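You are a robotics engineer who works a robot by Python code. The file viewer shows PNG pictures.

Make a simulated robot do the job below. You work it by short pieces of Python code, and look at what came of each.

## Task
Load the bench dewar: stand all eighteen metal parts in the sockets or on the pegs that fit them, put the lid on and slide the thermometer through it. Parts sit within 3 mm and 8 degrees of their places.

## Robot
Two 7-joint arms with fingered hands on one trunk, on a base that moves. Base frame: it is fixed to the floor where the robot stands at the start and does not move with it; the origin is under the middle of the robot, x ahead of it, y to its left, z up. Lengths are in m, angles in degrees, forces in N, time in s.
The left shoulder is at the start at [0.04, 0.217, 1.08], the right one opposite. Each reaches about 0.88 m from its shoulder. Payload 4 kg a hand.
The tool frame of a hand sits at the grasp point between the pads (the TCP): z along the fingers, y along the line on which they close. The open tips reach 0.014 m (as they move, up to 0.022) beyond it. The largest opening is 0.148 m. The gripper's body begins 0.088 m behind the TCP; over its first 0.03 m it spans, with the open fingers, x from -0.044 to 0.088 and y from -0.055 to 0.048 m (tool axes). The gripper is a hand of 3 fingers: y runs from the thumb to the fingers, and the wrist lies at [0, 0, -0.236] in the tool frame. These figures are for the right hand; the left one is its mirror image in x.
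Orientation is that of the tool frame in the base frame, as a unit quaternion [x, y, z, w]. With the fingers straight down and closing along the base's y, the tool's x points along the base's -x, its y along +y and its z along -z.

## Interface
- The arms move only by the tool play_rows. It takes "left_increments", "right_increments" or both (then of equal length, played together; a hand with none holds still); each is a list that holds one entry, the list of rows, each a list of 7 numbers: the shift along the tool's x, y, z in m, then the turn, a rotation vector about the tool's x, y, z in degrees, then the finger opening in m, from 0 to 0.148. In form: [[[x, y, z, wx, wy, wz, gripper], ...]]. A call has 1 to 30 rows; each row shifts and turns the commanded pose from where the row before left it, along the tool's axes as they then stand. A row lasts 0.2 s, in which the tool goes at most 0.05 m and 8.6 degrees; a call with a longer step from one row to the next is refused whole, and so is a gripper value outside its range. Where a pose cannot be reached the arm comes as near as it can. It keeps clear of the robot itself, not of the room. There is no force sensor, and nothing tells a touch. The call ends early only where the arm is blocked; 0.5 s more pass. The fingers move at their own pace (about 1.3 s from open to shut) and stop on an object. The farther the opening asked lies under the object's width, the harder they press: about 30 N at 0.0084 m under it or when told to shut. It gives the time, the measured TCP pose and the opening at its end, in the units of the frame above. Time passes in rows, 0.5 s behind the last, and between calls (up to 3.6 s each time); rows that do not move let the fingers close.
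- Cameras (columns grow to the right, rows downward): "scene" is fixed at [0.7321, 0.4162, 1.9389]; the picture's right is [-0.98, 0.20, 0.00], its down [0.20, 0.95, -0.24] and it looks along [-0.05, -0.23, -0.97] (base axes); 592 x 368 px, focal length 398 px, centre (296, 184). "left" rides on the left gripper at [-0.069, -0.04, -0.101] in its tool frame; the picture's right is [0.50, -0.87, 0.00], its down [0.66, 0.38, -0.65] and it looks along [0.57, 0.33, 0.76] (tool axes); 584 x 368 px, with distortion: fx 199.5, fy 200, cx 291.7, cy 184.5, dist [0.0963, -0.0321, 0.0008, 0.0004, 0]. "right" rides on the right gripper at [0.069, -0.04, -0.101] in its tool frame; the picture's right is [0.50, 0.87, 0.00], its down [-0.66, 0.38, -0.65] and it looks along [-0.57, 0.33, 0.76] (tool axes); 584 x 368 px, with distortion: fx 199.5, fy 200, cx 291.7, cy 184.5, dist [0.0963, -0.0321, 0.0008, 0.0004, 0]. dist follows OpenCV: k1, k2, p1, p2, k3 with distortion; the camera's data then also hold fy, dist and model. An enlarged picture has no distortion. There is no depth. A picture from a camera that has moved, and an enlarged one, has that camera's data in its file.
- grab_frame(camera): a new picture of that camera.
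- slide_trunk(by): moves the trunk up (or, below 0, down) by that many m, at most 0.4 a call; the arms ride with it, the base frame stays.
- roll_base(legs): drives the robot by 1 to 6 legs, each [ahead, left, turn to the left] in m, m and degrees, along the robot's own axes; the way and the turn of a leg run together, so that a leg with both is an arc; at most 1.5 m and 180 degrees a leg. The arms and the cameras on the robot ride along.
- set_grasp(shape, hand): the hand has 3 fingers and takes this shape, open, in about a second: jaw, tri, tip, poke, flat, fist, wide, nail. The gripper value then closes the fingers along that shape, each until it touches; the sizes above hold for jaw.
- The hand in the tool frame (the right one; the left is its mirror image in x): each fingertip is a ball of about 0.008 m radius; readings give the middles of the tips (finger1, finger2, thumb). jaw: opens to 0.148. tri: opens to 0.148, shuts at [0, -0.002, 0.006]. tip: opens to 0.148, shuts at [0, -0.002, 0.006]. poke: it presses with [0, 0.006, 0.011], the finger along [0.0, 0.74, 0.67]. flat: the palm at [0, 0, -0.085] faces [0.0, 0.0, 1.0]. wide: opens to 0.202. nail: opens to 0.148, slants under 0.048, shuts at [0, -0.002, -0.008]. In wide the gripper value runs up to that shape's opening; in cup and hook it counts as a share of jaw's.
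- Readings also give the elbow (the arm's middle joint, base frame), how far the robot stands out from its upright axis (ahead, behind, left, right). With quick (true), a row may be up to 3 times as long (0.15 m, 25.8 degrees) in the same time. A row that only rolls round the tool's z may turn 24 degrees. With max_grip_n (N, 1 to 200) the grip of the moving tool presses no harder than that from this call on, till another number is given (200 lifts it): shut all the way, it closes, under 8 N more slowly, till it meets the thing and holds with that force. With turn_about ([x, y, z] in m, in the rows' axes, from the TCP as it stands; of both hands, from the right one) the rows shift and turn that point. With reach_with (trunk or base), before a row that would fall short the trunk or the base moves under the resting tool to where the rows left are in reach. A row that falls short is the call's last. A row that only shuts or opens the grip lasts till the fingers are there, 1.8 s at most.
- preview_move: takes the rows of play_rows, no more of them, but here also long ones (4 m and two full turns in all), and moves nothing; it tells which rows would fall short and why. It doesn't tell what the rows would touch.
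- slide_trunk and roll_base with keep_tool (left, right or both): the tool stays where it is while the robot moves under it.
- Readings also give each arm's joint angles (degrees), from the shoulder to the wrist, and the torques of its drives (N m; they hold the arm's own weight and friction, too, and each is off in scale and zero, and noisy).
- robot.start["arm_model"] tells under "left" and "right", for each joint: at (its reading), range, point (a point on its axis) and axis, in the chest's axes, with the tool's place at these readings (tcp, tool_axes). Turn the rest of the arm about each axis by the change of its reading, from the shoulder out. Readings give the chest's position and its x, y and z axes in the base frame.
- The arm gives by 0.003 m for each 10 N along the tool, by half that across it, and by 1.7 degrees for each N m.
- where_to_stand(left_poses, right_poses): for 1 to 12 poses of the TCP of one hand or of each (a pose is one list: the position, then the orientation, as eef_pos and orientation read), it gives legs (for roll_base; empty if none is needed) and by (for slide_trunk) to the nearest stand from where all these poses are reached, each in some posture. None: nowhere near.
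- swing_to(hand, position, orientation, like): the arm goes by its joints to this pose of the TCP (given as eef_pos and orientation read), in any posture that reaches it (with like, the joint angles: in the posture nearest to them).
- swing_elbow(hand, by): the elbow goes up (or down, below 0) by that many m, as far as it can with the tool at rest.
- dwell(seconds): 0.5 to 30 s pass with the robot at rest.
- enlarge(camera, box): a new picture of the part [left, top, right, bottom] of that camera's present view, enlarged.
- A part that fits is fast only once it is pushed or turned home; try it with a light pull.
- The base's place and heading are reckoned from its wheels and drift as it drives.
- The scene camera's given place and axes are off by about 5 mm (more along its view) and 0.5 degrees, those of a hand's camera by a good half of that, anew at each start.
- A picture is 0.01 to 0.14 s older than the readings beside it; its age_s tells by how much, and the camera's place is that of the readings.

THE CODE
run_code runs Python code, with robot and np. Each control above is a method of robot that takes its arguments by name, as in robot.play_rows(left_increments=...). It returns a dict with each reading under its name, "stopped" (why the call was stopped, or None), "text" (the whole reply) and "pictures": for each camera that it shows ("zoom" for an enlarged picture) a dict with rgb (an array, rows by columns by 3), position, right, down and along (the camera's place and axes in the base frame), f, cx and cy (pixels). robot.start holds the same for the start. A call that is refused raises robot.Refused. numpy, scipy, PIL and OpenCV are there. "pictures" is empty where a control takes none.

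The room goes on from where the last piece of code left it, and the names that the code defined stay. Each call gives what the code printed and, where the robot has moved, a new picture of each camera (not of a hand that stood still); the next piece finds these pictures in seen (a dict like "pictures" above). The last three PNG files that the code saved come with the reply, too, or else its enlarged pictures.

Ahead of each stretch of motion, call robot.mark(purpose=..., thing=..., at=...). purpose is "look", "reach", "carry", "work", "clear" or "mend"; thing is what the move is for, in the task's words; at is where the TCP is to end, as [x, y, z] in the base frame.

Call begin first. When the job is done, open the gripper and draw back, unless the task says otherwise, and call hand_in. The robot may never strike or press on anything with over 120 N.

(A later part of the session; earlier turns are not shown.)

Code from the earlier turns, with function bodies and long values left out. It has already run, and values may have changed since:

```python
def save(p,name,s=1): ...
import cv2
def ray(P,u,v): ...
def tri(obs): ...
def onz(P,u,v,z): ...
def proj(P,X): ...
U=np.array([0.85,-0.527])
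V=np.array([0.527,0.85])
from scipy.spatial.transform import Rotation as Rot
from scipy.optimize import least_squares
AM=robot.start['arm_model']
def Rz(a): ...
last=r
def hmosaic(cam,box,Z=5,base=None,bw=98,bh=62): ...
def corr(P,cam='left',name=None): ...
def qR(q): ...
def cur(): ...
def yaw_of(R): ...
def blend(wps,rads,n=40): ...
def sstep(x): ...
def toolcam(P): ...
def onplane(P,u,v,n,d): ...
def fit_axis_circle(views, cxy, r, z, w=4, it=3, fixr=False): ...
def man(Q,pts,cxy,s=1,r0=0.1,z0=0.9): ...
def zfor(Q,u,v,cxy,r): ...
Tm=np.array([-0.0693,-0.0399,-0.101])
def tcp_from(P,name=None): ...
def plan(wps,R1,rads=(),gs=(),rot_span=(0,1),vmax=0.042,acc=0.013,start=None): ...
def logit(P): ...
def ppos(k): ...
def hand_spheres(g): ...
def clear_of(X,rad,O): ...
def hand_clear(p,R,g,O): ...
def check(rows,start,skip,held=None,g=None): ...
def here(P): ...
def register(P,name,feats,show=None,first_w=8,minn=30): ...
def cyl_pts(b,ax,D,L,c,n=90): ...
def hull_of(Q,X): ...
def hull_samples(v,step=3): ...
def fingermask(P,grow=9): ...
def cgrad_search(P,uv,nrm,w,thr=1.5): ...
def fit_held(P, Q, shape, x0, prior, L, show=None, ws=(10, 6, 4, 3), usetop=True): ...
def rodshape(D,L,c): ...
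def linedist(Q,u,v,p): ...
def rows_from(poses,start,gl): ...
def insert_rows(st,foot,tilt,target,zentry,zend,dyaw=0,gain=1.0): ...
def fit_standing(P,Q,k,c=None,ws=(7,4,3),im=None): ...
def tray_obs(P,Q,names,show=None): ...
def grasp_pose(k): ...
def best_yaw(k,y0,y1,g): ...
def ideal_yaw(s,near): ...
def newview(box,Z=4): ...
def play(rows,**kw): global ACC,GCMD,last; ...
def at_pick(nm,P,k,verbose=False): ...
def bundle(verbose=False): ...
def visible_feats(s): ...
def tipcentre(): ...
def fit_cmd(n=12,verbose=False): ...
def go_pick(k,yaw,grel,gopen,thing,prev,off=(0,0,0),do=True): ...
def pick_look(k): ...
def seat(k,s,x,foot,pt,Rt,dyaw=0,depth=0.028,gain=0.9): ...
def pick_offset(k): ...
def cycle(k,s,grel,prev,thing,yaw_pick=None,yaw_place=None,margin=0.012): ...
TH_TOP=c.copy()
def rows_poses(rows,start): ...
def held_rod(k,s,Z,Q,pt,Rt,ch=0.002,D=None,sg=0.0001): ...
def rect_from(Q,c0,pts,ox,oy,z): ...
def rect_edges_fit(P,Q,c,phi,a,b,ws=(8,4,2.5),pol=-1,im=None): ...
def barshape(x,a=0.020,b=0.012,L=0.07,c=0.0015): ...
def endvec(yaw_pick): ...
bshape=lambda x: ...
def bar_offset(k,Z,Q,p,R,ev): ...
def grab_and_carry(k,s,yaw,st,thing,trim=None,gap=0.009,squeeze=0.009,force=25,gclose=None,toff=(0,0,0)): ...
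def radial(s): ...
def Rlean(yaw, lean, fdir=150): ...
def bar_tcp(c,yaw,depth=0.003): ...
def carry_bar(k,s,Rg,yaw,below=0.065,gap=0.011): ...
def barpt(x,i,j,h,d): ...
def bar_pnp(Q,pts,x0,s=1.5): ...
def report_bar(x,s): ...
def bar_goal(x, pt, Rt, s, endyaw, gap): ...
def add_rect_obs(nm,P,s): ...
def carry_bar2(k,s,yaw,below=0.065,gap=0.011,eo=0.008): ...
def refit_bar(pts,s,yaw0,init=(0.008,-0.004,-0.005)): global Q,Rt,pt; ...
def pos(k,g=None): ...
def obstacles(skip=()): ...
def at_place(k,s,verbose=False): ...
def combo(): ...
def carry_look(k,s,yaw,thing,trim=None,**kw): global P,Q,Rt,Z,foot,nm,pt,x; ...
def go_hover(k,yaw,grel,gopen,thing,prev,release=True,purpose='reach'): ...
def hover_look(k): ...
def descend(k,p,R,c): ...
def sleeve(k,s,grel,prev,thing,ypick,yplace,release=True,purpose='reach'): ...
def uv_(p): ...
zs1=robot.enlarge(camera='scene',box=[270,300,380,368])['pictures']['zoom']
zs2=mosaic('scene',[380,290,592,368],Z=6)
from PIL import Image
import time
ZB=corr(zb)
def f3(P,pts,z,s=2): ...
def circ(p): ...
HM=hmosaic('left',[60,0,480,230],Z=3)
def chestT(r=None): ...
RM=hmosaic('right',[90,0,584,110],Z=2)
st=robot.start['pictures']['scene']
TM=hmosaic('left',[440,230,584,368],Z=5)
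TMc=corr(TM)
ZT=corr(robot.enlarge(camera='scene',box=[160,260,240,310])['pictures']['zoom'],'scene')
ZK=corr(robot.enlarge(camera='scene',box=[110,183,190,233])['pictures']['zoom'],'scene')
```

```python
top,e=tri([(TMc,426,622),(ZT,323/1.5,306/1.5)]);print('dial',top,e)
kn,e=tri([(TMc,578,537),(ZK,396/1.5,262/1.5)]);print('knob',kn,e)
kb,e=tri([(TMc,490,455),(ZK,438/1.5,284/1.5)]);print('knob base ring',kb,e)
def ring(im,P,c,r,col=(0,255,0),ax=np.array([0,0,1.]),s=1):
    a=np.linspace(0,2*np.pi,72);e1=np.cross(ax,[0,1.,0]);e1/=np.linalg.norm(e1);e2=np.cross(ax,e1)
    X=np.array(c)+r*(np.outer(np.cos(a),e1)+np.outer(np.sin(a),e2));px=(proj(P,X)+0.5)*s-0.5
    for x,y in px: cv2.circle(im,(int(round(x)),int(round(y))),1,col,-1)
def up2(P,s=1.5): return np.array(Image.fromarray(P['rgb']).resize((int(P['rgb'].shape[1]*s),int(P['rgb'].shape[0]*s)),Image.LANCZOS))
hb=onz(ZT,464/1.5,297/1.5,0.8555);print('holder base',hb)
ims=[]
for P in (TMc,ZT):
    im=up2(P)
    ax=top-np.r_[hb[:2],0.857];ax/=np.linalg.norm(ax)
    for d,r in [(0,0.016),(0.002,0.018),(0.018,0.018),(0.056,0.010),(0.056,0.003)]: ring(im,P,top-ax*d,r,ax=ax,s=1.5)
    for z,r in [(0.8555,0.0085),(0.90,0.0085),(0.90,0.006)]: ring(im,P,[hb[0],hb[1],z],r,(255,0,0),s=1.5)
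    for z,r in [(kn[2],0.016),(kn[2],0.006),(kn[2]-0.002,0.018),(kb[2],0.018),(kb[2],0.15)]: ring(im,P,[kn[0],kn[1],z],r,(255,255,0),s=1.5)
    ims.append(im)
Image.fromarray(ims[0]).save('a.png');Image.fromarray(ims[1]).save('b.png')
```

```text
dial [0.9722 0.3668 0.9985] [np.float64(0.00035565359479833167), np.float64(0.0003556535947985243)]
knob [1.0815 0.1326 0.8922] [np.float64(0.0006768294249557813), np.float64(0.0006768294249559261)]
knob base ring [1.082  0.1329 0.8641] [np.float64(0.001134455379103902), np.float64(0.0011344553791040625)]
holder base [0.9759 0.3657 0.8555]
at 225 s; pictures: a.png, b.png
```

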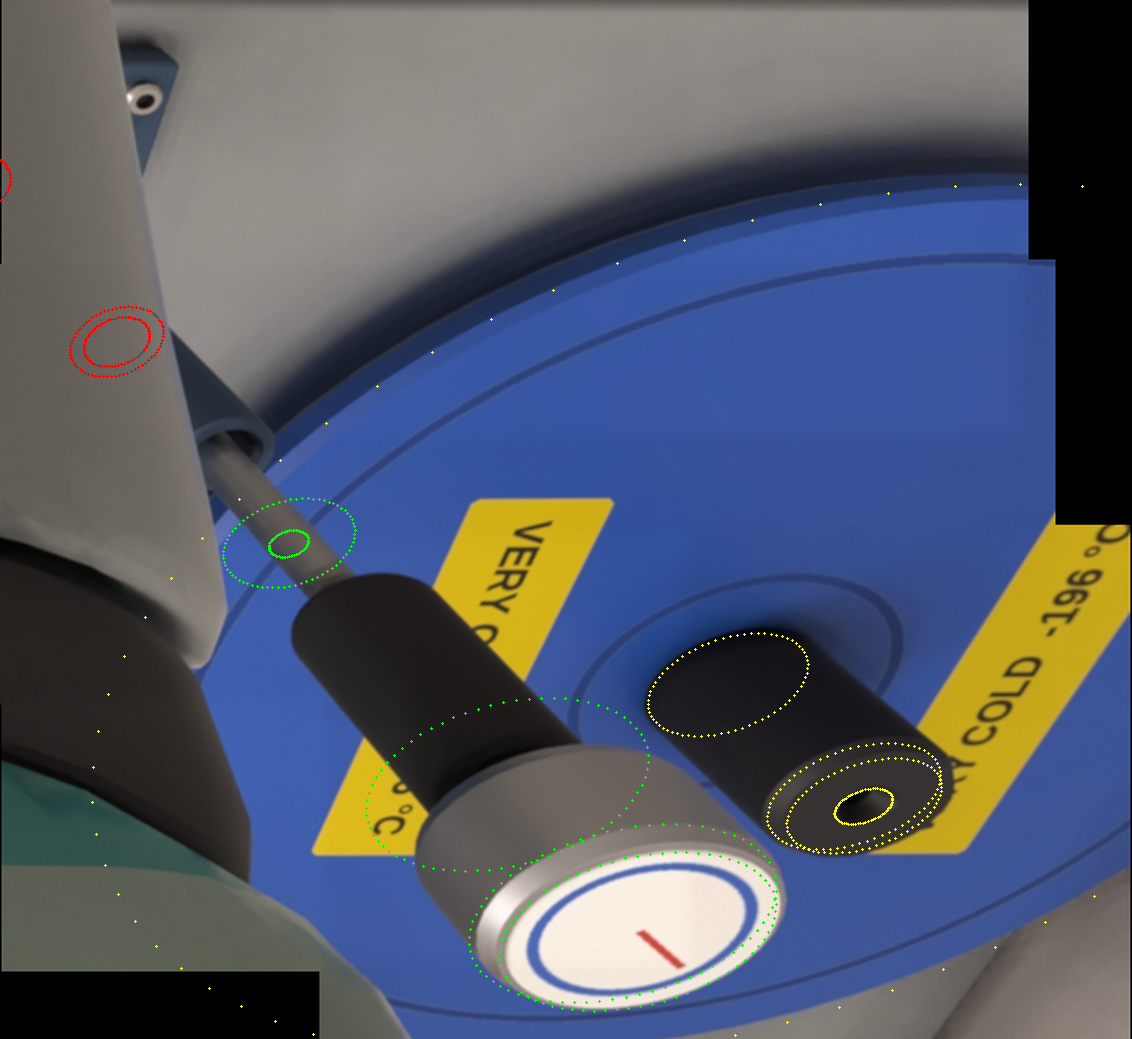

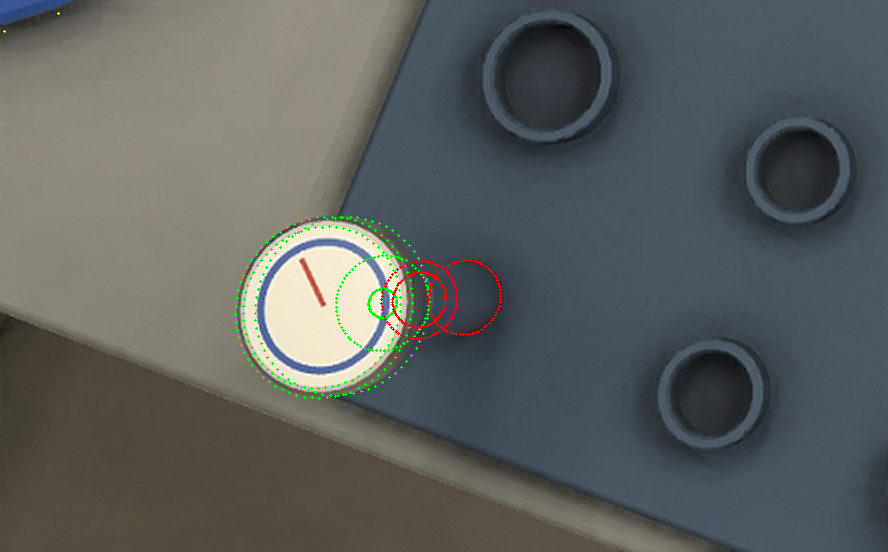

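```python
from scipy.optimize import minimize
HU=np.degrees(np.arctan2(U[1],U[0]));print('HU',HU)
AML=AM['left'];PTS=np.array(AML['point']);AXS=np.array(AML['axis']);AXS=AXS/np.linalg.norm(AXS,axis=1)[:,None];AT=np.array(AML['at']);RG=np.array(AML['range'])
KS=[np.array([[0,-a[2],a[1]],[a[2],0,-a[0]],[-a[1],a[0],0]]) for a in AXS];KK=[k@k for k in KS];I3=np.eye(3)
TCP0=np.array(AML['tcp']);TA0=np.array(AML['tool_axes']).T
def fkf(q):
    R=I3;t=np.zeros(3);pts=np.empty((7,3));d=np.radians(q-AT)
    for i in range(7):
        pts[i]=R@PTS[i]+t;Ri=I3+np.sin(d[i])*KS[i]+(1-np.cos(d[i]))*KK[i];t=t+R@(PTS[i]-Ri@PTS[i]);R=R@Ri
    return R@TCP0+t,R@TA0,pts
def sd_box(X,lo,hi):
    c=(np.array(lo)+hi)/2;h=(np.array(hi)-lo)/2;d=np.abs(X-c)-h
    return np.linalg.norm(np.maximum(d,0),axis=1)+np.minimum(d.max(1),0)
def sd_cyl(X,c,r,z0,z1):
    d=np.c_[np.hypot(X[:,0]-c[0],X[:,1]-c[1])-r,np.abs(X[:,2]-(z0+z1)/2)-(z1-z0)/2]
    return np.linalg.norm(np.maximum(d,0),axis=1)+np.minimum(d.max(1),0)
BINC=(0.2003,1.105)
def env(X):
    return {'bin':np.minimum(sd_cyl(X,BINC,0.128,-1,0.36),sd_cyl(X,BINC,0.09,0,0.40)),'tab':sd_box(X,[0.16,0.955,0.32],[0.245,1.24,0.365]),
     'pedal':sd_box(X,[0.155,0.926,-1],[0.25,0.99,0.04]),'top':sd_box(X,[0.376,-1,0.815],[1.1,0.887,0.856]),'rail':sd_box(X,[0.42,-1,0.74],[1.1,0.855,0.82]),
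     'leg':sd_box(X,[0.418,0.805,-1],[1.1,0.855,0.82]),'wall':1.327-X[:,1],'back':0.99-X[:,0],
     't2top':sd_box(X,[-1,0.632,0.835],[-0.106,1.4,0.88]),'t2':sd_box(X,[-1,0.688,-1],[-0.143,1.4,0.84]),
     'B2':sd_cyl(X,(0.437,0.774),0.02,0.85,0.905),'dewar':sd_cyl(X,(0.566,0.404),0.152,0.85,0.963)}
def hand_S(g):
    S=[s for s in hand_spheres(g)[:-2]][::2]
    for a in (-90,30,150):
        d=np.array([np.cos(np.radians(a)),np.sin(np.radians(a)),0])
        S+= [np.r_[d*0.032+[0,0,-0.102],0.022]]
    S+=[[0,0,-0.12,0.042],[0,0,-0.16,0.042],np.r_[Tm+[0,0,-0.008],0.028],np.r_[Tm*[0.6,0.6,1]+[0,0,-0.015],0.025]]
    return np.array(S)
def arm_S(q,HS):
    P,R,p=fkf(q);S=[np.r_[p[1],0.07],np.r_[p[2],0.062],np.r_[p[3],0.07],np.r_[p[4],0.058],np.r_[p[5],0.06],np.r_[p[6],0.046]]
    for t in (0.25,0.5): S.append(np.r_[p[2]+(p[3]-p[2])*t,0.05])
    S.append(np.r_[p[2]+(p[3]-p[2])*0.75,0.06])
    for t in (0.25,0.5,0.75): S.append(np.r_[p[4]+(p[5]-p[4])*t,0.05])
    return np.r_[np.array(S),np.c_[HS[:,:3]@R.T+P,HS[:,3]]],P,R,p
def chest_uv(bu,bv,th,dz): 
    R=Rz(th);return np.array([bu,bv,1.0795+dz])+R@np.array([0.0043,0,0]),R
def base_clear(bu,bv):
    X=np.array([[bu,bv,0.02]]);e=env(X);return {k:float(e[k][0]-0.276) for k in ('pedal','leg','t2')}
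def bell_pts(bu,bv,th,dz):
    c=np.array([[sx*0.145,sy*0.085,0] for sx in (-1,0,1) for sy in (-1,0,1)]);return c@Rz(th).T+[bu,bv,0]
def sd_bell(Xc,dz):
    d=np.abs(Xc[:,:2])-[0.145,0.085];r=np.linalg.norm(np.maximum(d,0),axis=1)+np.minimum(d.max(1),0)-0.07
    z=Xc[:,2]+0.14;return np.where((r>0)&(z>0),np.hypot(r,z),np.maximum(r,z))
def clear_all(q,b,dz,HS,detail=False):
    S,P,R,p=arm_S(q,HS);c,Rc=chest_uv(*b,dz);X=S[:,:3]@Rc.T+c;e=env(X)
    if detail: return {k:(round(float((v-S[:,3]).min()),3),int((v-S[:,3]).argmin())) for k,v in e.items() if (v-S[:,3]).min()<0.08}
    return np.concatenate([e[k]-S[:,3] for k in ('bin','tab','top','leg','wall')]),c+Rc@P,Rc@R,sd_bell(S[2:12,:3],dz)-S[2:12,3],X[:,2]-S[:,3]
# reach check of the model
best=0
for q4 in [2,5,10,15,20,25,30]:
    q=AT.copy();q[3]=q4;P,R,p=fkf(q);print(q4,round(np.linalg.norm(p[5]-p[1]),4),end='; ')
def opt_tip(tip,L,b=None,q4min=14,seed=0,n=12,g=0.02,tiltmax=50):
    HS=hand_S(g);rng=np.random.default_rng(seed);res=[]
    for k in range(n):
        q0=np.array([rng.uniform(-20,40),rng.uniform(5,40),rng.uniform(-90,90),25,rng.uniform(-120,120),rng.uniform(-40,40),rng.uniform(-150,150)])
        x0=np.r_[np.radians(q0),[0.17,0.62,-0.3] if b is None else [],0.0]
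        def un(x): return np.degrees(x[:7]),((x[7],x[8],np.degrees(x[9])) if b is None else b)
        def ce(x):
            q,bb=un(x);P,R,p=fkf(q);c,Rc=chest_uv(*bb,-0.25);return c+Rc@(P+R[:,2]*L)-tip
        def ci(x):
            q,bb=un(x);c,P,R,sb,fl=clear_all(q,bb,-0.25,HS)
            return np.r_[c-x[-1],np.array(list(base_clear(*bb[:2]).values()))-(x[-1] if b is None else -1),sb-0.005,-R[2,2]-np.cos(np.radians(tiltmax))]
        bd=[(np.radians(a+4),np.radians(b_-4)) for a,b_ in RG];bd[3]=(np.radians(q4min),bd[3][1])
        bd+=([(0.1,0.25),(0.5,0.66),(-1.2,0.6)] if b is None else [])+[(-0.2,0.06)]
        s=minimize(lambda x:-x[-1],x0,constraints=[dict(type='eq',fun=ce),dict(type='ineq',fun=ci)],bounds=bd,method='SLSQP',options=dict(maxiter=80))
        if np.abs(ce(s.x)).max()<1e-3 and ci(s.x).min()>-1e-3: res.append((s.x[-1],)+un(s.x))
    res.sort(key=lambda a:-a[0]);return res
t0=time.time()
for L in (0.126,0.141):
    res=opt_tip(np.array([0.264,1.283,0.004]),L,n=8)
    for m,q,bb in res[:3]:
        c,P,R,sb,fl=clear_all(q,bb,-0.25,hand_S(0.02));print(L,round(m,4),np.round(q),np.round(bb,3),'tilt %.0f'%np.degrees(np.arccos(-R[2,2])),clear_all(q,bb,-0.25,hand_S(0.02),True),base_clear(*bb[:2]))
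print(time.time()-t0)
```

```text
HU -31.798912824294426
2 0.6439; 5 0.645; 10 0.6458; 15 0.6454; 20 0.6438; 25 0.641; 30 0.637; 0.126 0.0291 [  13.   33.  143.   15.   63.   45. -132.] [  0.175   0.621 -12.787] tilt 29 {'bin': (0.029, 10), 'top': (0.044, 0), 'rail': (0.064, 1), 'leg': (0.062, 1), 'wall': (0.044, 52)} {'pedal': 0.029078277111509176, 'leg': 0.029078277112524975, 't2': 0.0487181193124962}
0.126 0.0255 [   7.   28.   92.   14.  -50.  -52. -156.] [  0.177   0.625 -14.499] tilt 35 {'bin': (0.025, 37), 'top': (0.036, 0), 'rail': (0.064, 1), 'leg': (0.062, 1), 'wall': (0.025, 62)} {'pedal': 0.025476510555029475, 'leg': 0.02547651055503053, 't2': 0.04975660991605241}
0.126 0.0148 [ 10.  33.  97.  14. 116.  58.  43.] [ 0.182  0.635 -8.751] tilt 22 {'bin': (0.015, 62), 'tab': (0.049, 62), 'top': (0.051, 0), 'wall': (0.015, 22)} {'pedal': 0.014826032492233743, 'leg': 0.014826032492264218, 't2': 0.0531755324095573}
0.141 0.0314 [   1.   32.   35.   14.  155.   61. -120.] [  0.174   0.619 -16.789] tilt 36 {'bin': (0.031, 10), 'top': (0.031, 0), 'rail': (0.066, 1), 'leg': (0.064, 1), 'wall': (0.066, 52), 'B2': (0.078, 0)} {'pedal': 0.03136108451663627, 'leg': 0.03136108451677455, 't2': 0.04809077892629582}
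0.141 0.0311 [ 8. 29. 97. 14. 96. 55. -7.] [  0.174   0.619 -16.206] tilt 36 {'bin': (0.031, 37), 'top': (0.033, 0), 'rail': (0.057, 1), 'leg': (0.055, 1), 'wall': (0.031, 62)} {'pedal': 0.031091556471528337, 'leg': 0.031091556471270765, 't2': 0.048163601151417657}
0.141 0.0311 [   9.   41. -100.   14.  125.  -48. -139.] [  0.174   0.619 -16.328] tilt 36 {'bin': (0.031, 52), 'top': (0.033, 0), 'rail': (0.055, 1), 'leg': (0.053, 1), 'wall': (0.031, 62), 'B2': (0.08, 0)} {'pedal': 0.0310750231174321, 'leg': 0.03107502311711291, 't2': 0.04816807907335541}
20.422446966171265
at 225 s; pictures: none, as the robot has not moved
```

```python
HMc=corr(HM)
def onv(P,x,y,v):
    o,d=ray(P,x,y);o=uv_(o);d=np.array([d[:2]@U,d[:2]@V,d[2]]);return o+d*(v-o[1])/d[1]
ze=robot.enlarge(camera='left',box=[255,195,355,258])['pictures']['zoom'];ZE=corr(ze);save(ze,'ze.png',2)
for L in (0.119,0.141):
  for q4 in (28,38):
    res=opt_tip(np.array([0.264,1.283,0.004]),L,n=6,q4min=q4,b=(0.17,0.625,-14))
    for m,q,bb in res[:2]:
        c,P,R,sb,fl=clear_all(q,bb,-0.25,hand_S(0.02));print(L,q4,round(m,4),np.round(q),'z',np.round(R[:,2],2),'cam',np.round(R@[-0.069,-0.04,0],3),clear_all(q,bb,-0.25,hand_S(0.02),True))
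```

```text
0.119 28 0.0156 [  13.   46. -120.   28.  -60.   30.   31.] z [-0.38  0.31 -0.87] cam [-0.014  0.072  0.032] {'bin': (0.016, 60), 'top': (0.037, 1), 'rail': (0.068, 1), 'leg': (0.066, 1), 'wall': (0.016, 62)}
0.119 28 0.0156 [  12.   46. -117.   28.  -63.   30.   32.] z [-0.38  0.31 -0.87] cam [-0.014  0.072  0.032] {'bin': (0.016, 60), 'top': (0.037, 1), 'rail': (0.069, 1), 'leg': (0.067, 1), 'wall': (0.016, 62)}
0.119 38 0.0034 [ 13.  20. 118.  38. 107.  44. -34.] z [-0.34  0.34 -0.88] cam [-0.008  0.073  0.031] {'bin': (0.003, 4), 'tab': (0.078, 4), 'top': (0.045, 0), 'rail': (0.065, 1), 'leg': (0.047, 8), 'wall': (0.02, 62)}
0.119 38 0.0033 [  13.   50. -118.   38.  -81.   23.   51.] z [-0.33  0.34 -0.88] cam [-0.011  0.072  0.032] {'bin': (0.003, 4), 'tab': (0.078, 4), 'top': (0.034, 1), 'rail': (0.069, 1), 'leg': (0.067, 1), 'wall': (0.021, 62)}
0.141 28 0.0375 [  15.   29.  123.   28.   93.   55. -150.] z [-0.4   0.21 -0.89] cam [ 0.069 -0.018 -0.035] {'bin': (0.038, 37), 'top': (0.045, 0), 'rail': (0.06, 1), 'leg': (0.058, 1), 'wall': (0.038, 52)}
0.141 28 0.0292 [  13.   46. -102.   28.  113.  -45. -127.] z [-0.46  0.35 -0.82] cam [-0.002  0.073  0.032] {'bin': (0.029, 52), 'top': (0.036, 1), 'rail': (0.068, 1), 'leg': (0.066, 1), 'wall': (0.029, 62)}
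0.141 38 0.0273 [  15.   25.  119.   38.  104.   56. -162.] z [-0.36  0.23 -0.9 ] cam [ 0.069 -0.023 -0.033] {'bin': (0.027, 60), 'top': (0.045, 0), 'rail': (0.06, 1), 'leg': (0.055, 8), 'wall': (0.043, 52)}
0.141 38 0.0273 [  17.   53. -127.   38.  -41.   25. -107.] z [-0.35  0.22 -0.91] cam [ 0.069 -0.023 -0.032] {'bin': (0.027, 60), 'top': (0.027, 1), 'rail': (0.066, 1), 'leg': (0.064, 1), 'wall': (0.041, 52)}
at 225 s; pictures: ze.png
```

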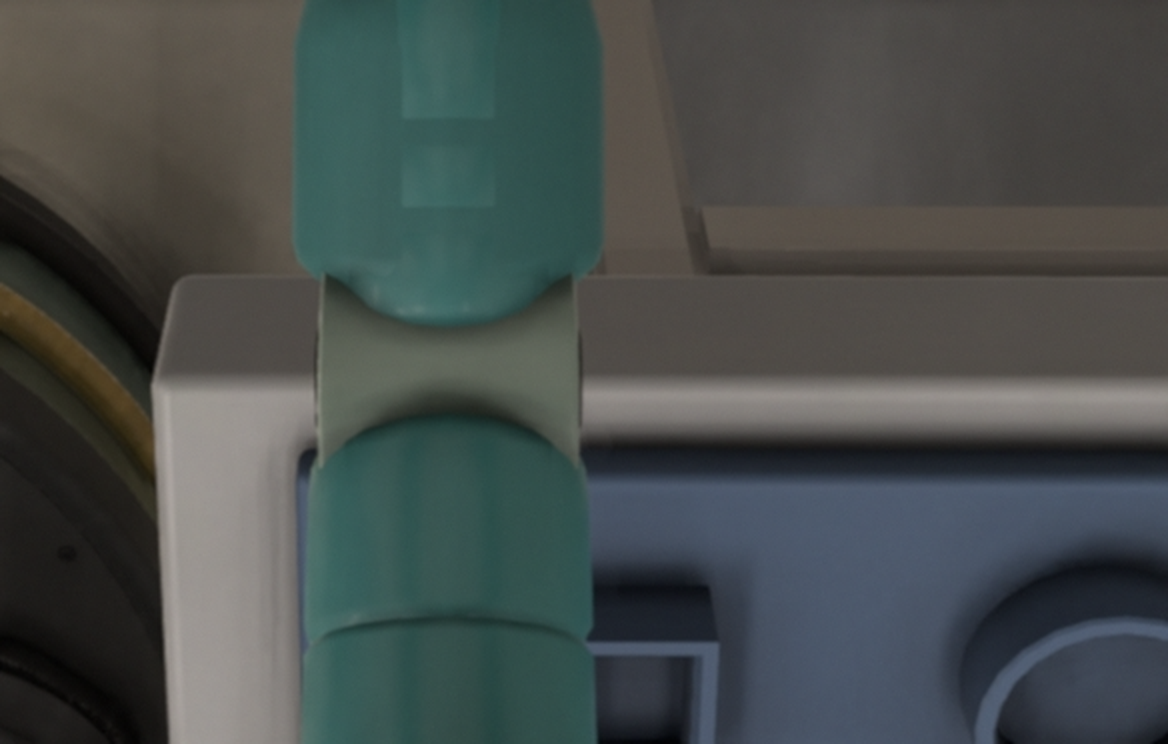

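```python
zc_=robot.enlarge(camera='scene',box=[250,305,330,355])['pictures']['zoom'];ZC=corr(zc_,'scene');save(zc_,'zc.png',1.5)
for z in (0.84,0.846,0.852): print(z,f3(ZE,[(153,384),(1100,384)],z))
for v in (0.882,0.888):print('lower edge',v,onv(ZE,178/2,276/2,v),onv(ZE,500,138,v))
print('rail',onv(ZE,450,104,0.853),onv(ZE,682/2,104,0.853))
def best_roll(tip,L,b,q4min,seeds,g=0.02):
    HS=hand_S(g);out=[]
    for q0 in seeds:
        x0=np.r_[np.radians(q0),0.0]
        def ce(x):
            P,R,p=fkf(np.degrees(x[:7]));c,Rc=chest_uv(*b,-0.25);return c+Rc@(P+R[:,2]*L)-tip
        def ci(x):
            c,P,R,sb,fl=clear_all(np.degrees(x[:7]),b,-0.25,HS);return np.r_[c-x[-1],sb-0.005]
        bd=[(np.radians(a+4),np.radians(b_-4)) for a,b_ in RG]+[(-0.2,0.06)];bd[3]=(np.radians(q4min),bd[3][1])
        s=minimize(lambda x:-x[-1],x0,constraints=[dict(type='eq',fun=ce),dict(type='ineq',fun=ci)],bounds=bd,method='SLSQP',options=dict(maxiter=80))
        if np.abs(ce(s.x)).max()<1e-3 and ci(s.x).min()>-1e-3: out.append((s.x[-1],np.degrees(s.x[:7])))
    return sorted(out,key=lambda a:-a[0])
seeds=[np.array([15,29,123,28,93,55,-150.]),np.array([17,53,-127,38,-41,25,-107.])]
for b in [(0.17,0.625,-14),(0.17,0.63,-8),(0.18,0.625,-20)]:
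 for L in (0.119,0.141):
  for q4 in (20,30,38):
    m,q=best_roll(np.array([0.264,1.283,0.004]),L,b,q4,seeds)[0]
    c,P,R,sb,fl=clear_all(q,b,-0.25,hand_S(0.02));print(b,L,q4,round(m,4),np.round(q),'z',np.round(R[:,2],2),'cam',np.round(R@[-0.069,-0.04,0],3))
```

```text
0.84 [[0.3788 0.862  0.84  ]
 [0.5113 0.8619 0.84  ]]
0.846 [[0.3797 0.8658 0.846 ]
 [0.5093 0.8657 0.846 ]]
0.852 [[0.3806 0.8697 0.852 ]
 [0.5074 0.8696 0.852 ]]
lower edge 0.882 [0.3838 0.882  0.8449] [0.4946 0.882  0.8451]
lower edge 0.888 [0.3851 0.888  0.8553] [0.4918 0.888  0.8555]
rail [0.4964 0.853  0.7724] [0.4597 0.853  0.7724]
(0.17, 0.625, -14) 0.119 20 0.023 [   9.   46. -121.   20.  -35.   33. -109.] z [-0.36  0.23 -0.9 ] cam [ 0.073 -0.01  -0.031]
(0.17, 0.625, -14) 0.119 30 0.0154 [  16.   30.  143.   30.   85.   40. -150.] z [-0.34  0.26 -0.9 ] cam [ 0.072 -0.016 -0.032]
(0.17, 0.625, -14) 0.119 38 0.0034 [  15.   22.  126.   38.  101.   41. -150.] z [-0.33  0.34 -0.88] cam [ 0.071 -0.014 -0.033]
(0.17, 0.625, -14) 0.141 20 0.0399 [  13.   31.  120.   20.   89.   55. -142.] z [-0.43  0.22 -0.88] cam [ 0.068 -0.019 -0.038]
(0.17, 0.625, -14) 0.141 30 0.0363 [  15.   29.  124.   30.   94.   55. -152.] z [-0.39  0.21 -0.9 ] cam [ 0.07  -0.017 -0.034]
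(0.17, 0.625, -14) 0.141 38 0.0273 [  17.   26.  126.   38.   99.   53. -157.] z [-0.36  0.23 -0.9 ] cam [ 0.072 -0.014 -0.032]
(0.17, 0.63, -8) 0.119 20 0.026 [  18.   43. -129.   20.  -42.   36. -107.] z [-0.37  0.23 -0.9 ] cam [ 0.072 -0.012 -0.033]
(0.17, 0.63, -8) 0.119 30 0.0193 [  21.   47. -131.   30.  -45.   28. -107.] z [-0.34  0.24 -0.91] cam [ 0.069 -0.024 -0.032]
(0.17, 0.63, -8) 0.119 38 0.0074 [  21.   21.  124.   38.   94.   41. -150.] z [-0.34  0.32 -0.89] cam [ 0.071 -0.016 -0.033]
(0.17, 0.63, -8) 0.141 20 0.0407 [  19.   29.  113.   20.   83.   56. -139.] z [-0.44  0.22 -0.87] cam [ 0.067 -0.019 -0.039]
(0.17, 0.63, -8) 0.141 30 0.0378 [  21.   26.  118.   30.   88.   55. -149.] z [-0.4   0.21 -0.89] cam [ 0.069 -0.018 -0.035]
(0.17, 0.63, -8) 0.141 38 0.0305 [  25.   27.  130.   38.   90.   51. -160.] z [-0.34  0.18 -0.92] cam [ 0.072 -0.015 -0.03 ]
(0.18, 0.625, -20) 0.119 20 0.0142 [   7.   46. -127.   29.  -38.   23. -103.] z [-0.38  0.32 -0.87] cam [ 0.066 -0.025 -0.038]
(0.18, 0.625, -20) 0.119 30 0.0142 [   8.   29.  139.   30.   99.   43. -149.] z [-0.34  0.27 -0.9 ] cam [ 0.073 -0.01  -0.031]
(0.18, 0.625, -20) 0.119 38 0.0023 [   9.   23.  131.   38.  108.   41. -152.] z [-0.33  0.35 -0.88] cam [ 0.072 -0.013 -0.032]
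(0.18, 0.625, -20) 0.141 20 0.0142 [   9.   45. -127.   23.  -42.   37. -107.] z [-0.47  0.31 -0.83] cam [ 0.063 -0.022 -0.044]
(0.18, 0.625, -20) 0.141 30 0.0142 [  14.   41. -133.   30.  -71.   36.  -81.] z [-0.47  0.47 -0.74] cam [ 0.053 -0.029 -0.052]
(0.18, 0.625, -20) 0.141 38 0.0142 [  12.   23.  126.   38.   98.   49. -150.] z [-0.42  0.32 -0.85] cam [ 0.067 -0.017 -0.039]
at 225 s; pictures: zc.png
```

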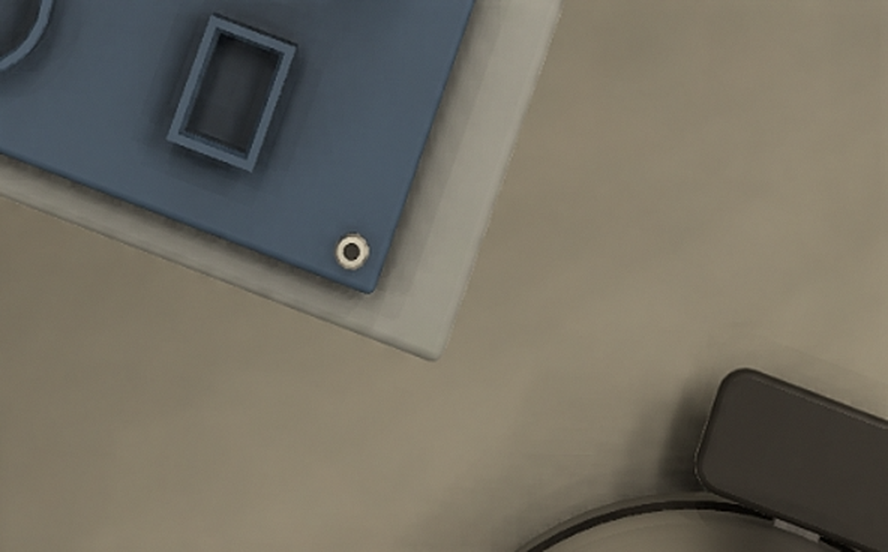

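```python
c,e=tri([(ZE,153/2,382/2),(ZC,441/1.5,361/1.5)]);print('bench corner',uv_(c),e)
print('lower',onv(ZE,178/2,276/2,uv_(c)[1]))
c,e=tri([(ZB,752/2,683/2),(ZC,723/1.5,362/1.5)]);print('pedal corner',uv_(c),e)
print('ring',f3(ZC,[(520,551),(600,512),(690,498),(780,512)],0.01,1.5), [np.hypot(*(p[:2]-BINC)) for p in f3(ZC,[(520,551),(600,512),(690,498),(780,512)],0.01,1.5)])
zq=robot.enlarge(camera='scene',box=[270,320,370,368])['pictures']['zoom'];ZQ=corr(zq,'scene');save(zq,'zq.png',1.5)
# table 2 from the start picture
ST=corr(robot.start['pictures']['scene'],'scene')
print('t2 foot',f3(ST,[(824,631),(824,648)],0),'top',f3(ST,[(1000,626)],0.877))
print('t2 in hand cam',f3(HMc,[(314,175),(311,146)],0,1))
save(zs1,'zs1.png',1.5);save(zs2,'zs2.png',1.5)
```

```text
bench corner [0.379  0.8664 0.8463] [np.float64(0.0008952186312842969), np.float64(0.0008952186312842064)]
lower [0.3803 0.8664 0.8179]
pedal corner [0.249  0.9292 0.0425] [np.float64(0.0002741841754522494), np.float64(0.00027418417545200337)]
ring [[0.3004 1.0286 0.01  ]
 [0.2747 1.0038 0.01  ]
 [0.2419 0.9864 0.01  ]
 [0.2056 0.9792 0.01  ]] [np.float64(0.12593349396121958), np.float64(0.12563518458833553), np.float64(0.1256626955554888), np.float64(0.12596087129550884)]
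t2 foot [[-0.1425  0.6919  0.    ]
 [-0.1525  0.7277  0.    ]] top [[-0.0992  0.6296  0.877 ]]
t2 in hand cam [[-0.1454  1.237   0.    ]
 [-0.1419  1.2783  0.    ]]
at 225 s; pictures: zq.png, zs1.png, zs2.png
```

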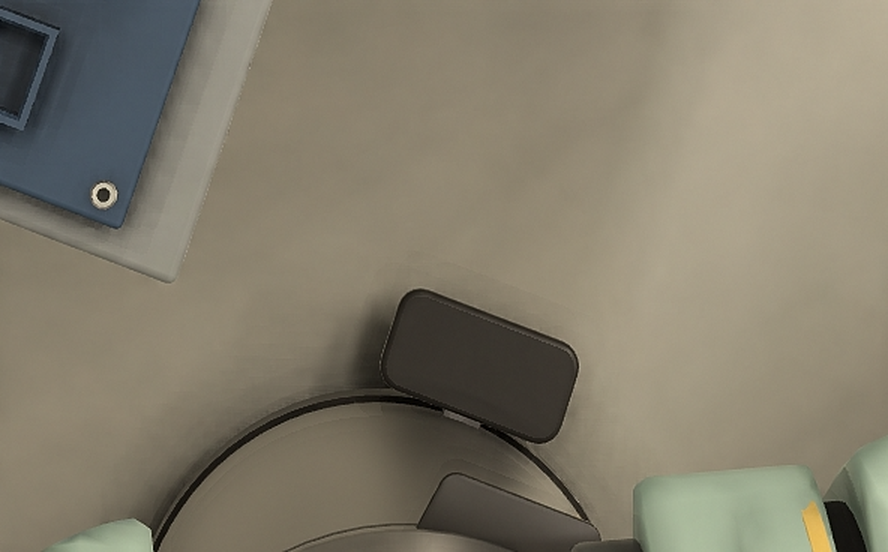

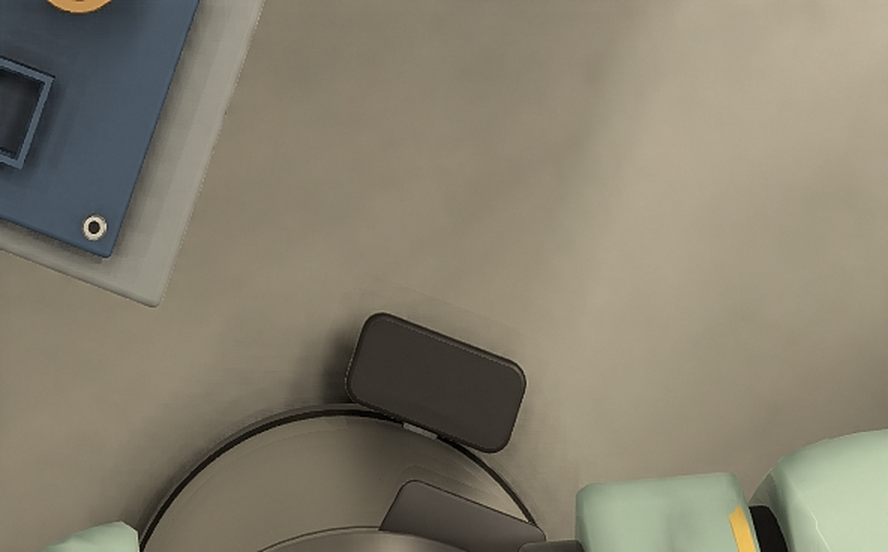

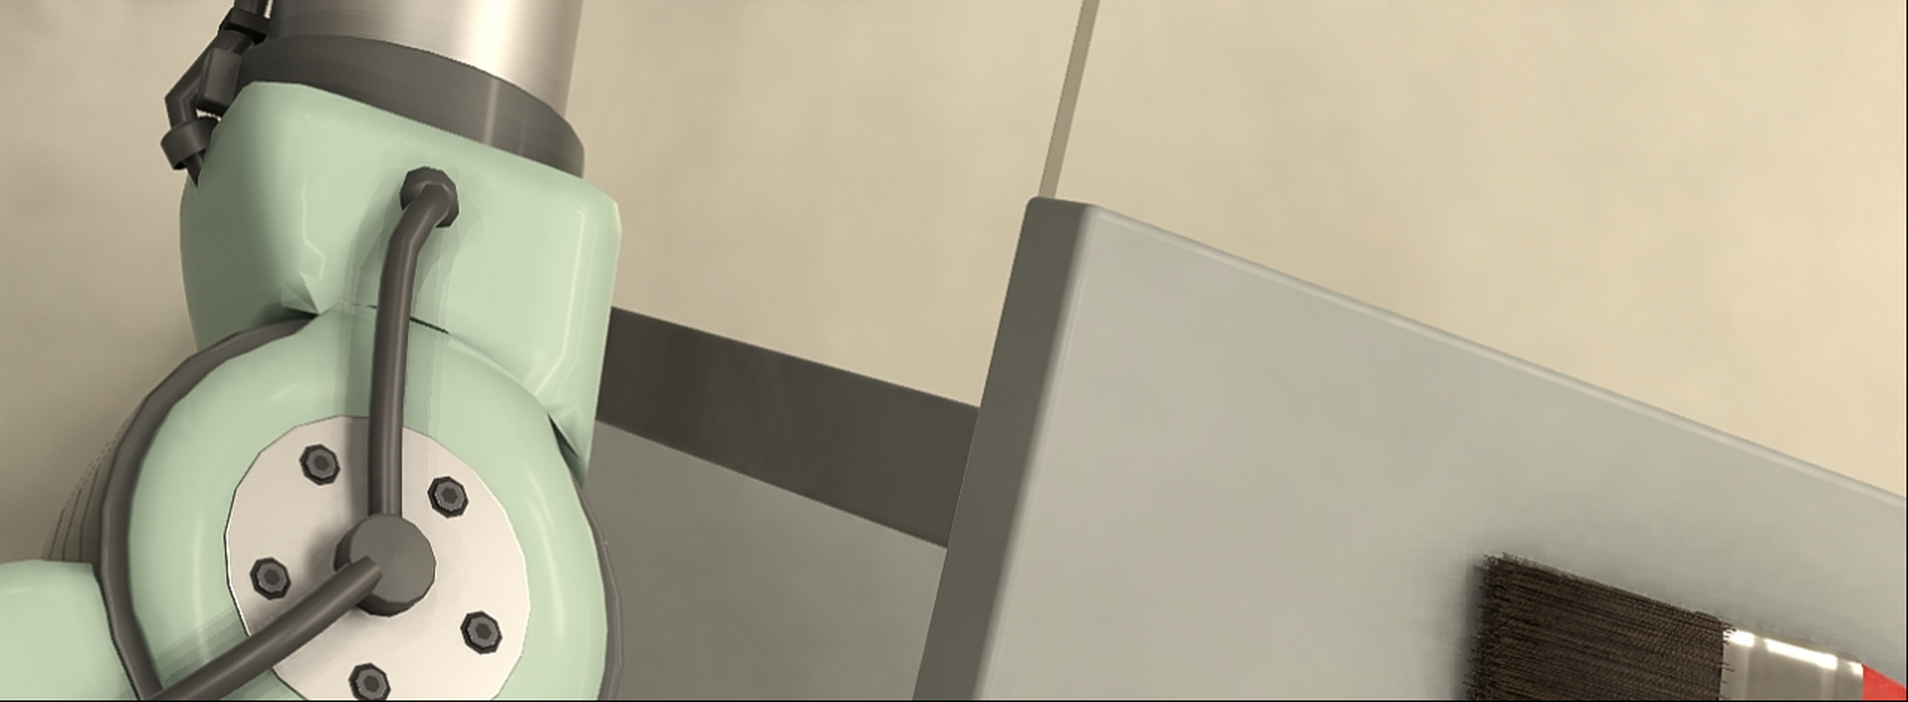

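```python
def env(X):
    return {'bin':np.minimum(sd_cyl(X,BINC,0.128,-1,0.355),sd_cyl(X,BINC,0.085,0,0.395)),'tab':sd_box(X,[0.16,0.955,0.32],[0.245,1.24,0.365]),
     'pedal':sd_box(X,[0.155,0.928,-1],[0.25,0.99,0.045]),'top':sd_box(X,[0.378,-1,0.817],[1.1,0.868,0.856]),'rail':sd_box(X,[0.418,-1,0.77],[1.1,0.855,0.82]),
     'leg':sd_box(X,[0.418,0.805,-1],[1.1,0.855,0.82]),'wall':1.327-X[:,1],'back':0.99-X[:,0],
     't2top':sd_box(X,[-1,0.628,0.82],[-0.098,1.4,0.88]),'t2':sd_box(X,[-1,0.688,-1],[-0.142,1.4,0.84]),
     'B2':sd_cyl(X,(0.437,0.774),0.02,0.85,0.905),'dewar':sd_cyl(X,(0.566,0.404),0.152,0.85,0.963)}
def ik_fix(P,R,q0,j,val):
    idx=[i for i in range(7) if i!=j]
    def mk(x): q=np.empty(7);q[idx]=x;q[j]=val;return q
    def f(x):
        p,r,_=fkf(mk(x));return np.r_[p-P,0.2*Rot.from_matrix(r@R.T).as_rotvec()]
    s=least_squares(f,np.clip(q0[idx],RG[idx,0]+.01,RG[idx,1]-.01),bounds=(RG[idx,0],RG[idx,1]),max_nfev=40);return mk(s.x),np.linalg.norm(s.fun)
BC=(0.17,0.628,-10)
for L,q4 in ((0.141,30),(0.119,24)):
    m,q=best_roll(np.array([0.264,1.283,0.004]),L,BC,q4,seeds[:1])[0];P,R,p=fkf(q);c,Rc=chest_uv(*BC,-0.25)
    print('L',L,'wrist',c+Rc@p[5],'d',np.linalg.norm(p[5]-p[1]),'z',(Rc@R)[:,2]);qq=q.copy()
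    for q3 in range(140,-141,-28):
        qq,e=ik_fix(P,R,qq,2,q3);pp=fkf(qq)[2]
        print(np.round(qq),round(e,4),'elbow',np.round(c+Rc@pp[3],3),clear_all(qq,BC,-0.25,hand_S(0.02),True))
```

```text
L 0.141 wrist [0.4139 1.2038 0.3403] d 0.6370048335225548 z [-0.3981  0.2103 -0.8929]
[  24.   30.  140.   30.   71.   47. -148.] 0.0 elbow [0.384 1.014 0.543] {'bin': (0.038, 22), 'top': (0.049, 1), 'rail': (0.066, 1), 'leg': (0.064, 1), 'wall': (0.038, 52)}
[  17.   26.  112.   30.   97.   58. -150.] 0.0 elbow [0.363 1.002 0.527] {'bin': (0.036, 10), 'top': (0.061, 0), 'rail': (0.076, 1), 'leg': (0.073, 1), 'wall': (0.038, 52)}
[  10.   25.   84.   30.  121.   67. -146.] 0.0 elbow [0.335 1.004 0.519] {'bin': (0.021, 10), 'top': (0.061, 0), 'wall': (0.038, 52)}
[   2.   28.   56.   30.  145.   72. -138.] 0.0 elbow [0.31  1.017 0.52 ] {'bin': (0.011, 10), 'tab': (0.061, 3), 'top': (0.061, 0), 'wall': (0.038, 52)}
[  -1.   32.   28.   29.  164.   74. -125.] 0.0122 elbow [0.303 1.032 0.528] {'bin': (0.013, 10), 'tab': (0.062, 3), 'top': (0.061, 0), 'wall': (0.042, 52)}
[  -2.   32.    0.   34.  164.   78. -103.] 0.063 elbow [0.3   1.021 0.521] {'bin': (0.012, 10), 'tab': (0.057, 3), 'top': (0.061, 0), 'wall': (0.065, 42)}
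[-13.  38. -28.  54. 164.  78. -69.] 0.1083 elbow [0.246 1.05  0.535] {'bin': (-0.032, 10), 'tab': (0.026, 9), 'top': (0.061, 0)}
[  2.  49. -56.  30.  92. -54. 106.] 0.0 elbow [0.319 1.085 0.575] {'bin': (0.038, 22), 'top': (0.061, 0), 'wall': (0.038, 52)}
[ 10.  51. -84.  30. 112. -46. 104.] 0.0 elbow [0.339 1.086 0.582] {'bin': (0.038, 22), 'top': (0.061, 0), 'wall': (0.038, 52)}
[  17.   50. -112.   30.  135.  -39.   98.] 0.0 elbow [0.358 1.081 0.585] {'bin': (0.038, 22), 'top': (0.056, 1), 'wall': (0.038, 52)}
[  24.   47. -140.   30.  164.  -33.   87.] 0.0004 elbow [0.377 1.07  0.583] {'bin': (0.037, 37), 'top': (0.047, 1), 'rail': (0.075, 1), 'leg': (0.075, 1), 'wall': (0.038, 52)}
L 0.119 wrist [0.3935 1.1966 0.3226] d 0.6416523890717799 z [-0.3651  0.2436 -0.8985]
[  19.   30.  140.   24.   74.   43. -138.] 0.0 elbow [0.358 1.018 0.535] {'bin': (0.022, 11), 'top': (0.057, 1), 'rail': (0.075, 1), 'leg': (0.072, 1), 'wall': (0.036, 52)}
[  14.   27.  112.   24.  100.   51. -139.] 0.0 elbow [0.344 1.011 0.525] {'bin': (0.011, 10), 'top': (0.061, 0), 'leg': (0.079, 1), 'wall': (0.036, 52)}
[   7.   26.   84.   24.  124.   58. -135.] 0.0 elbow [0.325 1.011 0.52 ] {'bin': (0.0, 10), 'tab': (0.067, 3), 'top': (0.061, 0), 'wall': (0.036, 52)}
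[   2.   28.   56.   24.  148.   62. -128.] 0.0 elbow [0.307 1.02  0.522] {'bin': (-0.007, 10), 'tab': (0.053, 3), 'top': (0.061, 0), 'wall': (0.036, 52)}
[   9.   35.   28.    2.  164.   49. -111.] 0.0144 elbow [0.359 1.038 0.548] {'bin': (0.015, 10), 'top': (0.061, 0), 'wall': (0.04, 52)}
[ 11.  30.   0.   2. 164.  49. -87.] 0.0608 elbow [0.367 0.996 0.525] {'bin': (0.01, 58), 'top': (0.061, 0), 'leg': (0.075, 8), 'wall': (0.058, 42)}
[  5.  25. -28.   2. 164.  35. -48.] 0.1038 elbow [0.328 0.964 0.498] {'bin': (-0.033, 4), 'tab': (0.035, 9), 'top': (0.061, 0), 'leg': (0.072, 2), 'wall': (0.056, 42)}
[  8.  37. -56.   2. 100. -47.  88.] 0.0017 elbow [0.343 1.021 0.531] {'bin': (0.014, 10), 'top': (0.061, 0), 'wall': (0.035, 52)}
[  7.  47. -84.  24. 112. -41. 106.] 0.0 elbow [0.329 1.069 0.563] {'bin': (0.02, 11), 'top': (0.061, 0), 'wall': (0.036, 52)}
[  14.   46. -112.   24.  137.  -35.  100.] 0.0 elbow [0.343 1.065 0.564] {'bin': (0.023, 60), 'top': (0.06, 1), 'wall': (0.036, 52)}
[  20.   45. -140.   28.  164.  -28.   92.] 0.0024 elbow [0.362 1.06  0.567] {'bin': (0.021, 58), 'top': (0.052, 1), 'rail': (0.078, 1), 'leg': (0.078, 1), 'wall': (0.038, 52)}
at 225 s; pictures: none, as the robot has not moved
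```

```python
RUV=Rz(HU)   # uv axes -> base axes
def W(p): return RUV@np.array(p,float)
def Rtool(z,camdir):
    # tool axes (uv frame) with z given and the camera side (tool -x rotated) toward camdir
    z=np.array(z,float);z/=np.linalg.norm(z);c=np.array([np.cos(np.radians(camdir)),np.sin(np.radians(camdir)),0]);c-=z*(c@z);c/=np.linalg.norm(c)
    c0=np.array([-0.069,-0.04,0]);c0/=np.linalg.norm(c0)
    return np.stack([c,np.cross(z,c),z],1)@np.stack([c0,np.cross([0,0,1],c0),[0,0,1]],1).T
def swivel(p,Rc=I3):
    s,e,w=p[1],p[3],p[5];n=(w-s)/np.linalg.norm(w-s);up=np.array([0,0,1.])-n*n[2];up/=np.linalg.norm(up);lf=np.cross(up,n)
    return np.degrees(np.arctan2((e-s)@lf,(e-s)@up))
def ik_sw(P,R,q0,sw):
    def f(q):
        p,r,pp=fkf(q);return np.r_[p-P,0.2*Rot.from_matrix(r@R.T).as_rotvec(),0.05*np.radians((swivel(pp)-sw+180)%360-180)]
    s=least_squares(f,np.clip(q0,RG[:,0]+.01,RG[:,1]-.01),bounds=(RG[:,0],RG[:,1]),max_nfev=50);return s.x,np.linalg.norm(s.fun[:6]),s.fun[6]/0.05
qn=np.array(last['left_joint angles']);print('swivel now',swivel(fkf(qn)[2]))
ZR=np.array([-0.398,0.21,-0.893]);LT=0.141
path=[((0.633,0.823,0.9975),(0,0,-1)),((0.633,0.823,1.085),(0,0,-1)),((0.56,1.0,1.085),(0,0,-1)),((0.48,1.15,1.03),(0,0,-1)),((0.46,1.18,0.85),(0,0,-1)),((0.46,1.18,0.7),(0,0,-1)),((0.46,1.18,0.55),(0,0,-1)),((0.46,1.18,0.4),(0,0,-1)),((0.45,1.18,0.27),(-0.1,0.05,-1)),((0.39,1.22,0.19),(-0.3,0.15,-0.93)),(np.array([0.264,1.280,0.03])-ZR*LT,ZR),(np.array([0.264,1.280,0.004])-ZR*LT,ZR)]
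for dz in (-0.25,):
  c,Rc=chest_uv(*BC,dz)
  for sw in (0,40,80,110):
    q=qn.copy();print('dz',dz,'sw',sw)
    for p,z in path:
        R=Rtool(z,-15);q,e,es=ik_sw(Rc.T@(np.array(p)-c),Rc.T@R,q,sw)
        cl=clear_all(q,BC,dz,hand_S(0.035),True);k=min(cl,key=lambda k:cl[k][0]) if cl else None
        print('  ',np.round(p,2),np.round(q),round(e,4),round(np.degrees(es)),k,cl.get(k))
```

```text
swivel now 75.7564967560902
dz -0.25 sw 0
   [0.63 0.82 1.  ] [-20. 147.  45.  78. -85. 130. -82.] 0.0171 61 top (0.048, 1)
   [0.63 0.82 1.08] [ -22.  147.   58.   66. -107.  152.  -98.] 0.0446 74 top (0.045, 1)
   [0.56 1.   1.08] [  -3.  147.   17.   61. -112.  164. -142.] 0.02 64 top (0.061, 0)
   [0.48 1.15 1.03] [   4.  147.  -22.   53. -103.  158. -172.] 0.0175 49 top (0.061, 0)
   [0.46 1.18 0.85] [  14.  147.  -45.   92.  -62.   95. -130.] 0.0135 39 top (0.061, 0)
   [0.46 1.18 0.7 ] [  -3.  147.  -61.  109.  -32.   49. -129.] 0.0055 13 top (0.061, 0)
   [0.46 1.18 0.55] [ -24.  135.  -59.  113.   -5.   19. -138.] 0.0 0 top (0.042, 1)
   [0.46 1.18 0.4 ] [ -50.  117.  -37.  103.   -1.    5. -135.] 0.0 0 top (0.032, 1)
   [0.45 1.18 0.27] [ -66.   94.   -5.   95. -111.   22.  -51.] 0.0508 23 top (0.061, 0)
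   [0.39 1.22 0.19] [  45.   61. -139.   61.  -67.   26.  -81.] 0.0 0 top (0.034, 1)
   [0.32 1.25 0.16] [  24.   58. -118.   46.  -75.   34.  -85.] 0.0 0 bin (0.032, 37)
   [0.32 1.25 0.13] [  18.   51. -113.   32.  -66.   38.  -98.] 0.0 0 bin (0.032, 37)
dz -0.25 sw 40
   [0.63 0.82 1.  ] [-23. 147.  51.  75. -93. 137. -85.] 0.009 25 top (0.043, 1)
   [0.63 0.82 1.08] [ -25.  147.   65.   63. -121.  164. -107.] 0.0392 39 top (0.04, 1)
   [0.56 1.   1.08] [  -2.  147.   18.   61. -113.  164. -141.] 0.0183 25 top (0.061, 0)
   [0.48 1.15 1.03] [   8.  147.  -19.   59. -101.  152. -162.] 0.0047 15 top (0.061, 0)
   [0.46 1.18 0.85] [  18.  147.  -44.   95.  -65.   94. -126.] 0.0014 4 top (0.061, 0)
   [0.46 1.18 0.7 ] [  18.  138.  -55.  111.  -67.   65. -106.] 0.0 0 top (0.061, 0)
   [0.46 1.18 0.55] [ 18. 120. -65. 113. -86.  49. -84.] 0.0 0 top (0.061, 0)
   [0.46 1.18 0.4 ] [  28.  100.  -83.  103. -104.   41.  -70.] 0.0 0 wall (0.059, 3)
   [0.45 1.18 0.27] [  10.   80.  -69.   84. -112.   43.  -68.] 0.0 0 top (0.061, 0)
   [0.39 1.22 0.19] [   7.   66.  -69.   61. -114.   52.  -81.] 0.0 0 bin (0.056, 37)
   [0.32 1.25 0.16] [  -1.   57.  -59.   46. -119.   55.  -88.] 0.0 0 bin (0.032, 37)
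   [0.32 1.25 0.13] [   3.   50.  -63.   32. -111.   52.  -97.] 0.0 0 bin (0.032, 37)
dz -0.25 sw 80
   [0.63 0.82 1.  ] [ -34.  145.   70.   72. -122.  162.  -98.] 0.0 0 top (0.027, 1)
   [0.63 0.82 1.08] [ -26.  147.   67.   63. -123.  164. -107.] 0.0386 1 top (0.039, 1)
   [0.56 1.   1.08] [  -2.  147.   19.   61. -113.  164. -141.] 0.0181 -14 top (0.061, 0)
   [0.48 1.15 1.03] [  13.  140.   -5.   63. -122.  164. -163.] 0.0047 -7 top (0.061, 0)
   [0.46 1.18 0.85] [  37.  129.  -28.   96. -102.  125. -121.] 0.0 0 top (0.061, 0)
   [0.46 1.18 0.7 ] [  55.  121.  -55.  111. -106.  106. -103.] 0.0 0 top (0.061, 0)
   [0.46 1.18 0.55] [  83.  114.  -95.  113. -120.   94.  -94.] 0.0 0 wall (0.059, 3)
   [0.46 1.18 0.4 ] [ 120.  115. -143.  103. -132.   82.  -91.] 0.0 0 top (0.061, 0)
   [0.45 1.18 0.27] [ 153.  142. -147.   86. -164.   99. -124.] 0.0293 36 top (0.061, 0)
   [0.39 1.22 0.19] [ 157.  145. -147.   64. -164.   86. -132.] 0.057 36 bin (0.04, 9)
   [0.32 1.25 0.16] [ 158.  146. -147.   50. -164.   75. -134.] 0.0585 32 bin (0.007, 10)
   [0.32 1.25 0.13] [ 166.  146. -147.   36. -164.   66. -137.] 0.0571 37 bin (-0.004, 10)
dz -0.25 sw 110
   [0.63 0.82 1.  ] [ -37.  142.   79.   75. -128.  164.  -96.] 0.0106 -22 top (0.022, 1)
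   [0.63 0.82 1.08] [ -27.  147.   69.   62. -124.  164. -106.] 0.0389 -27 top (0.037, 1)
   [0.56 1.   1.08] [  -1.  143.   26.   64. -117.  164. -136.] 0.0265 -35 top (0.061, 0)
   [0.48 1.15 1.03] [  17.  137.   -0.   67. -126.  164. -158.] 0.016 -28 top (0.061, 0)
   [0.46 1.18 0.85] [  50.  114.  -21.   96. -143.  164. -142.] 0.0016 -5 top (0.061, 0)
   [0.46 1.18 0.7 ] [ 100.  111.  -75.  111. -147.  151. -127.] 0.0 0 wall (0.057, 3)
   [0.46 1.18 0.55] [ 129.  121. -116.  113. -154.  134. -119.] 0.0 0 top (0.061, 0)
   [0.46 1.18 0.4 ] [ 143.  131. -140.  103. -160.  114. -116.] 0.0 0 top (0.061, 0)
   [0.45 1.18 0.27] [ 154.  142. -147.   85. -164.  100. -125.] 0.0287 7 top (0.061, 0)
   [0.39 1.22 0.19] [ 158.  145. -147.   62. -164.   86. -133.] 0.0567 7 wall (0.037, 4)
   [0.32 1.25 0.16] [ 160.  145. -147.   46. -164.   75. -136.] 0.0581 3 bin (0.009, 10)
   [0.32 1.25 0.13] [ 170.  144. -147.   28. -164.   64. -140.] 0.0559 10 bin (0.002, 9)
at 225 s; pictures: none, as the robot has not moved
```

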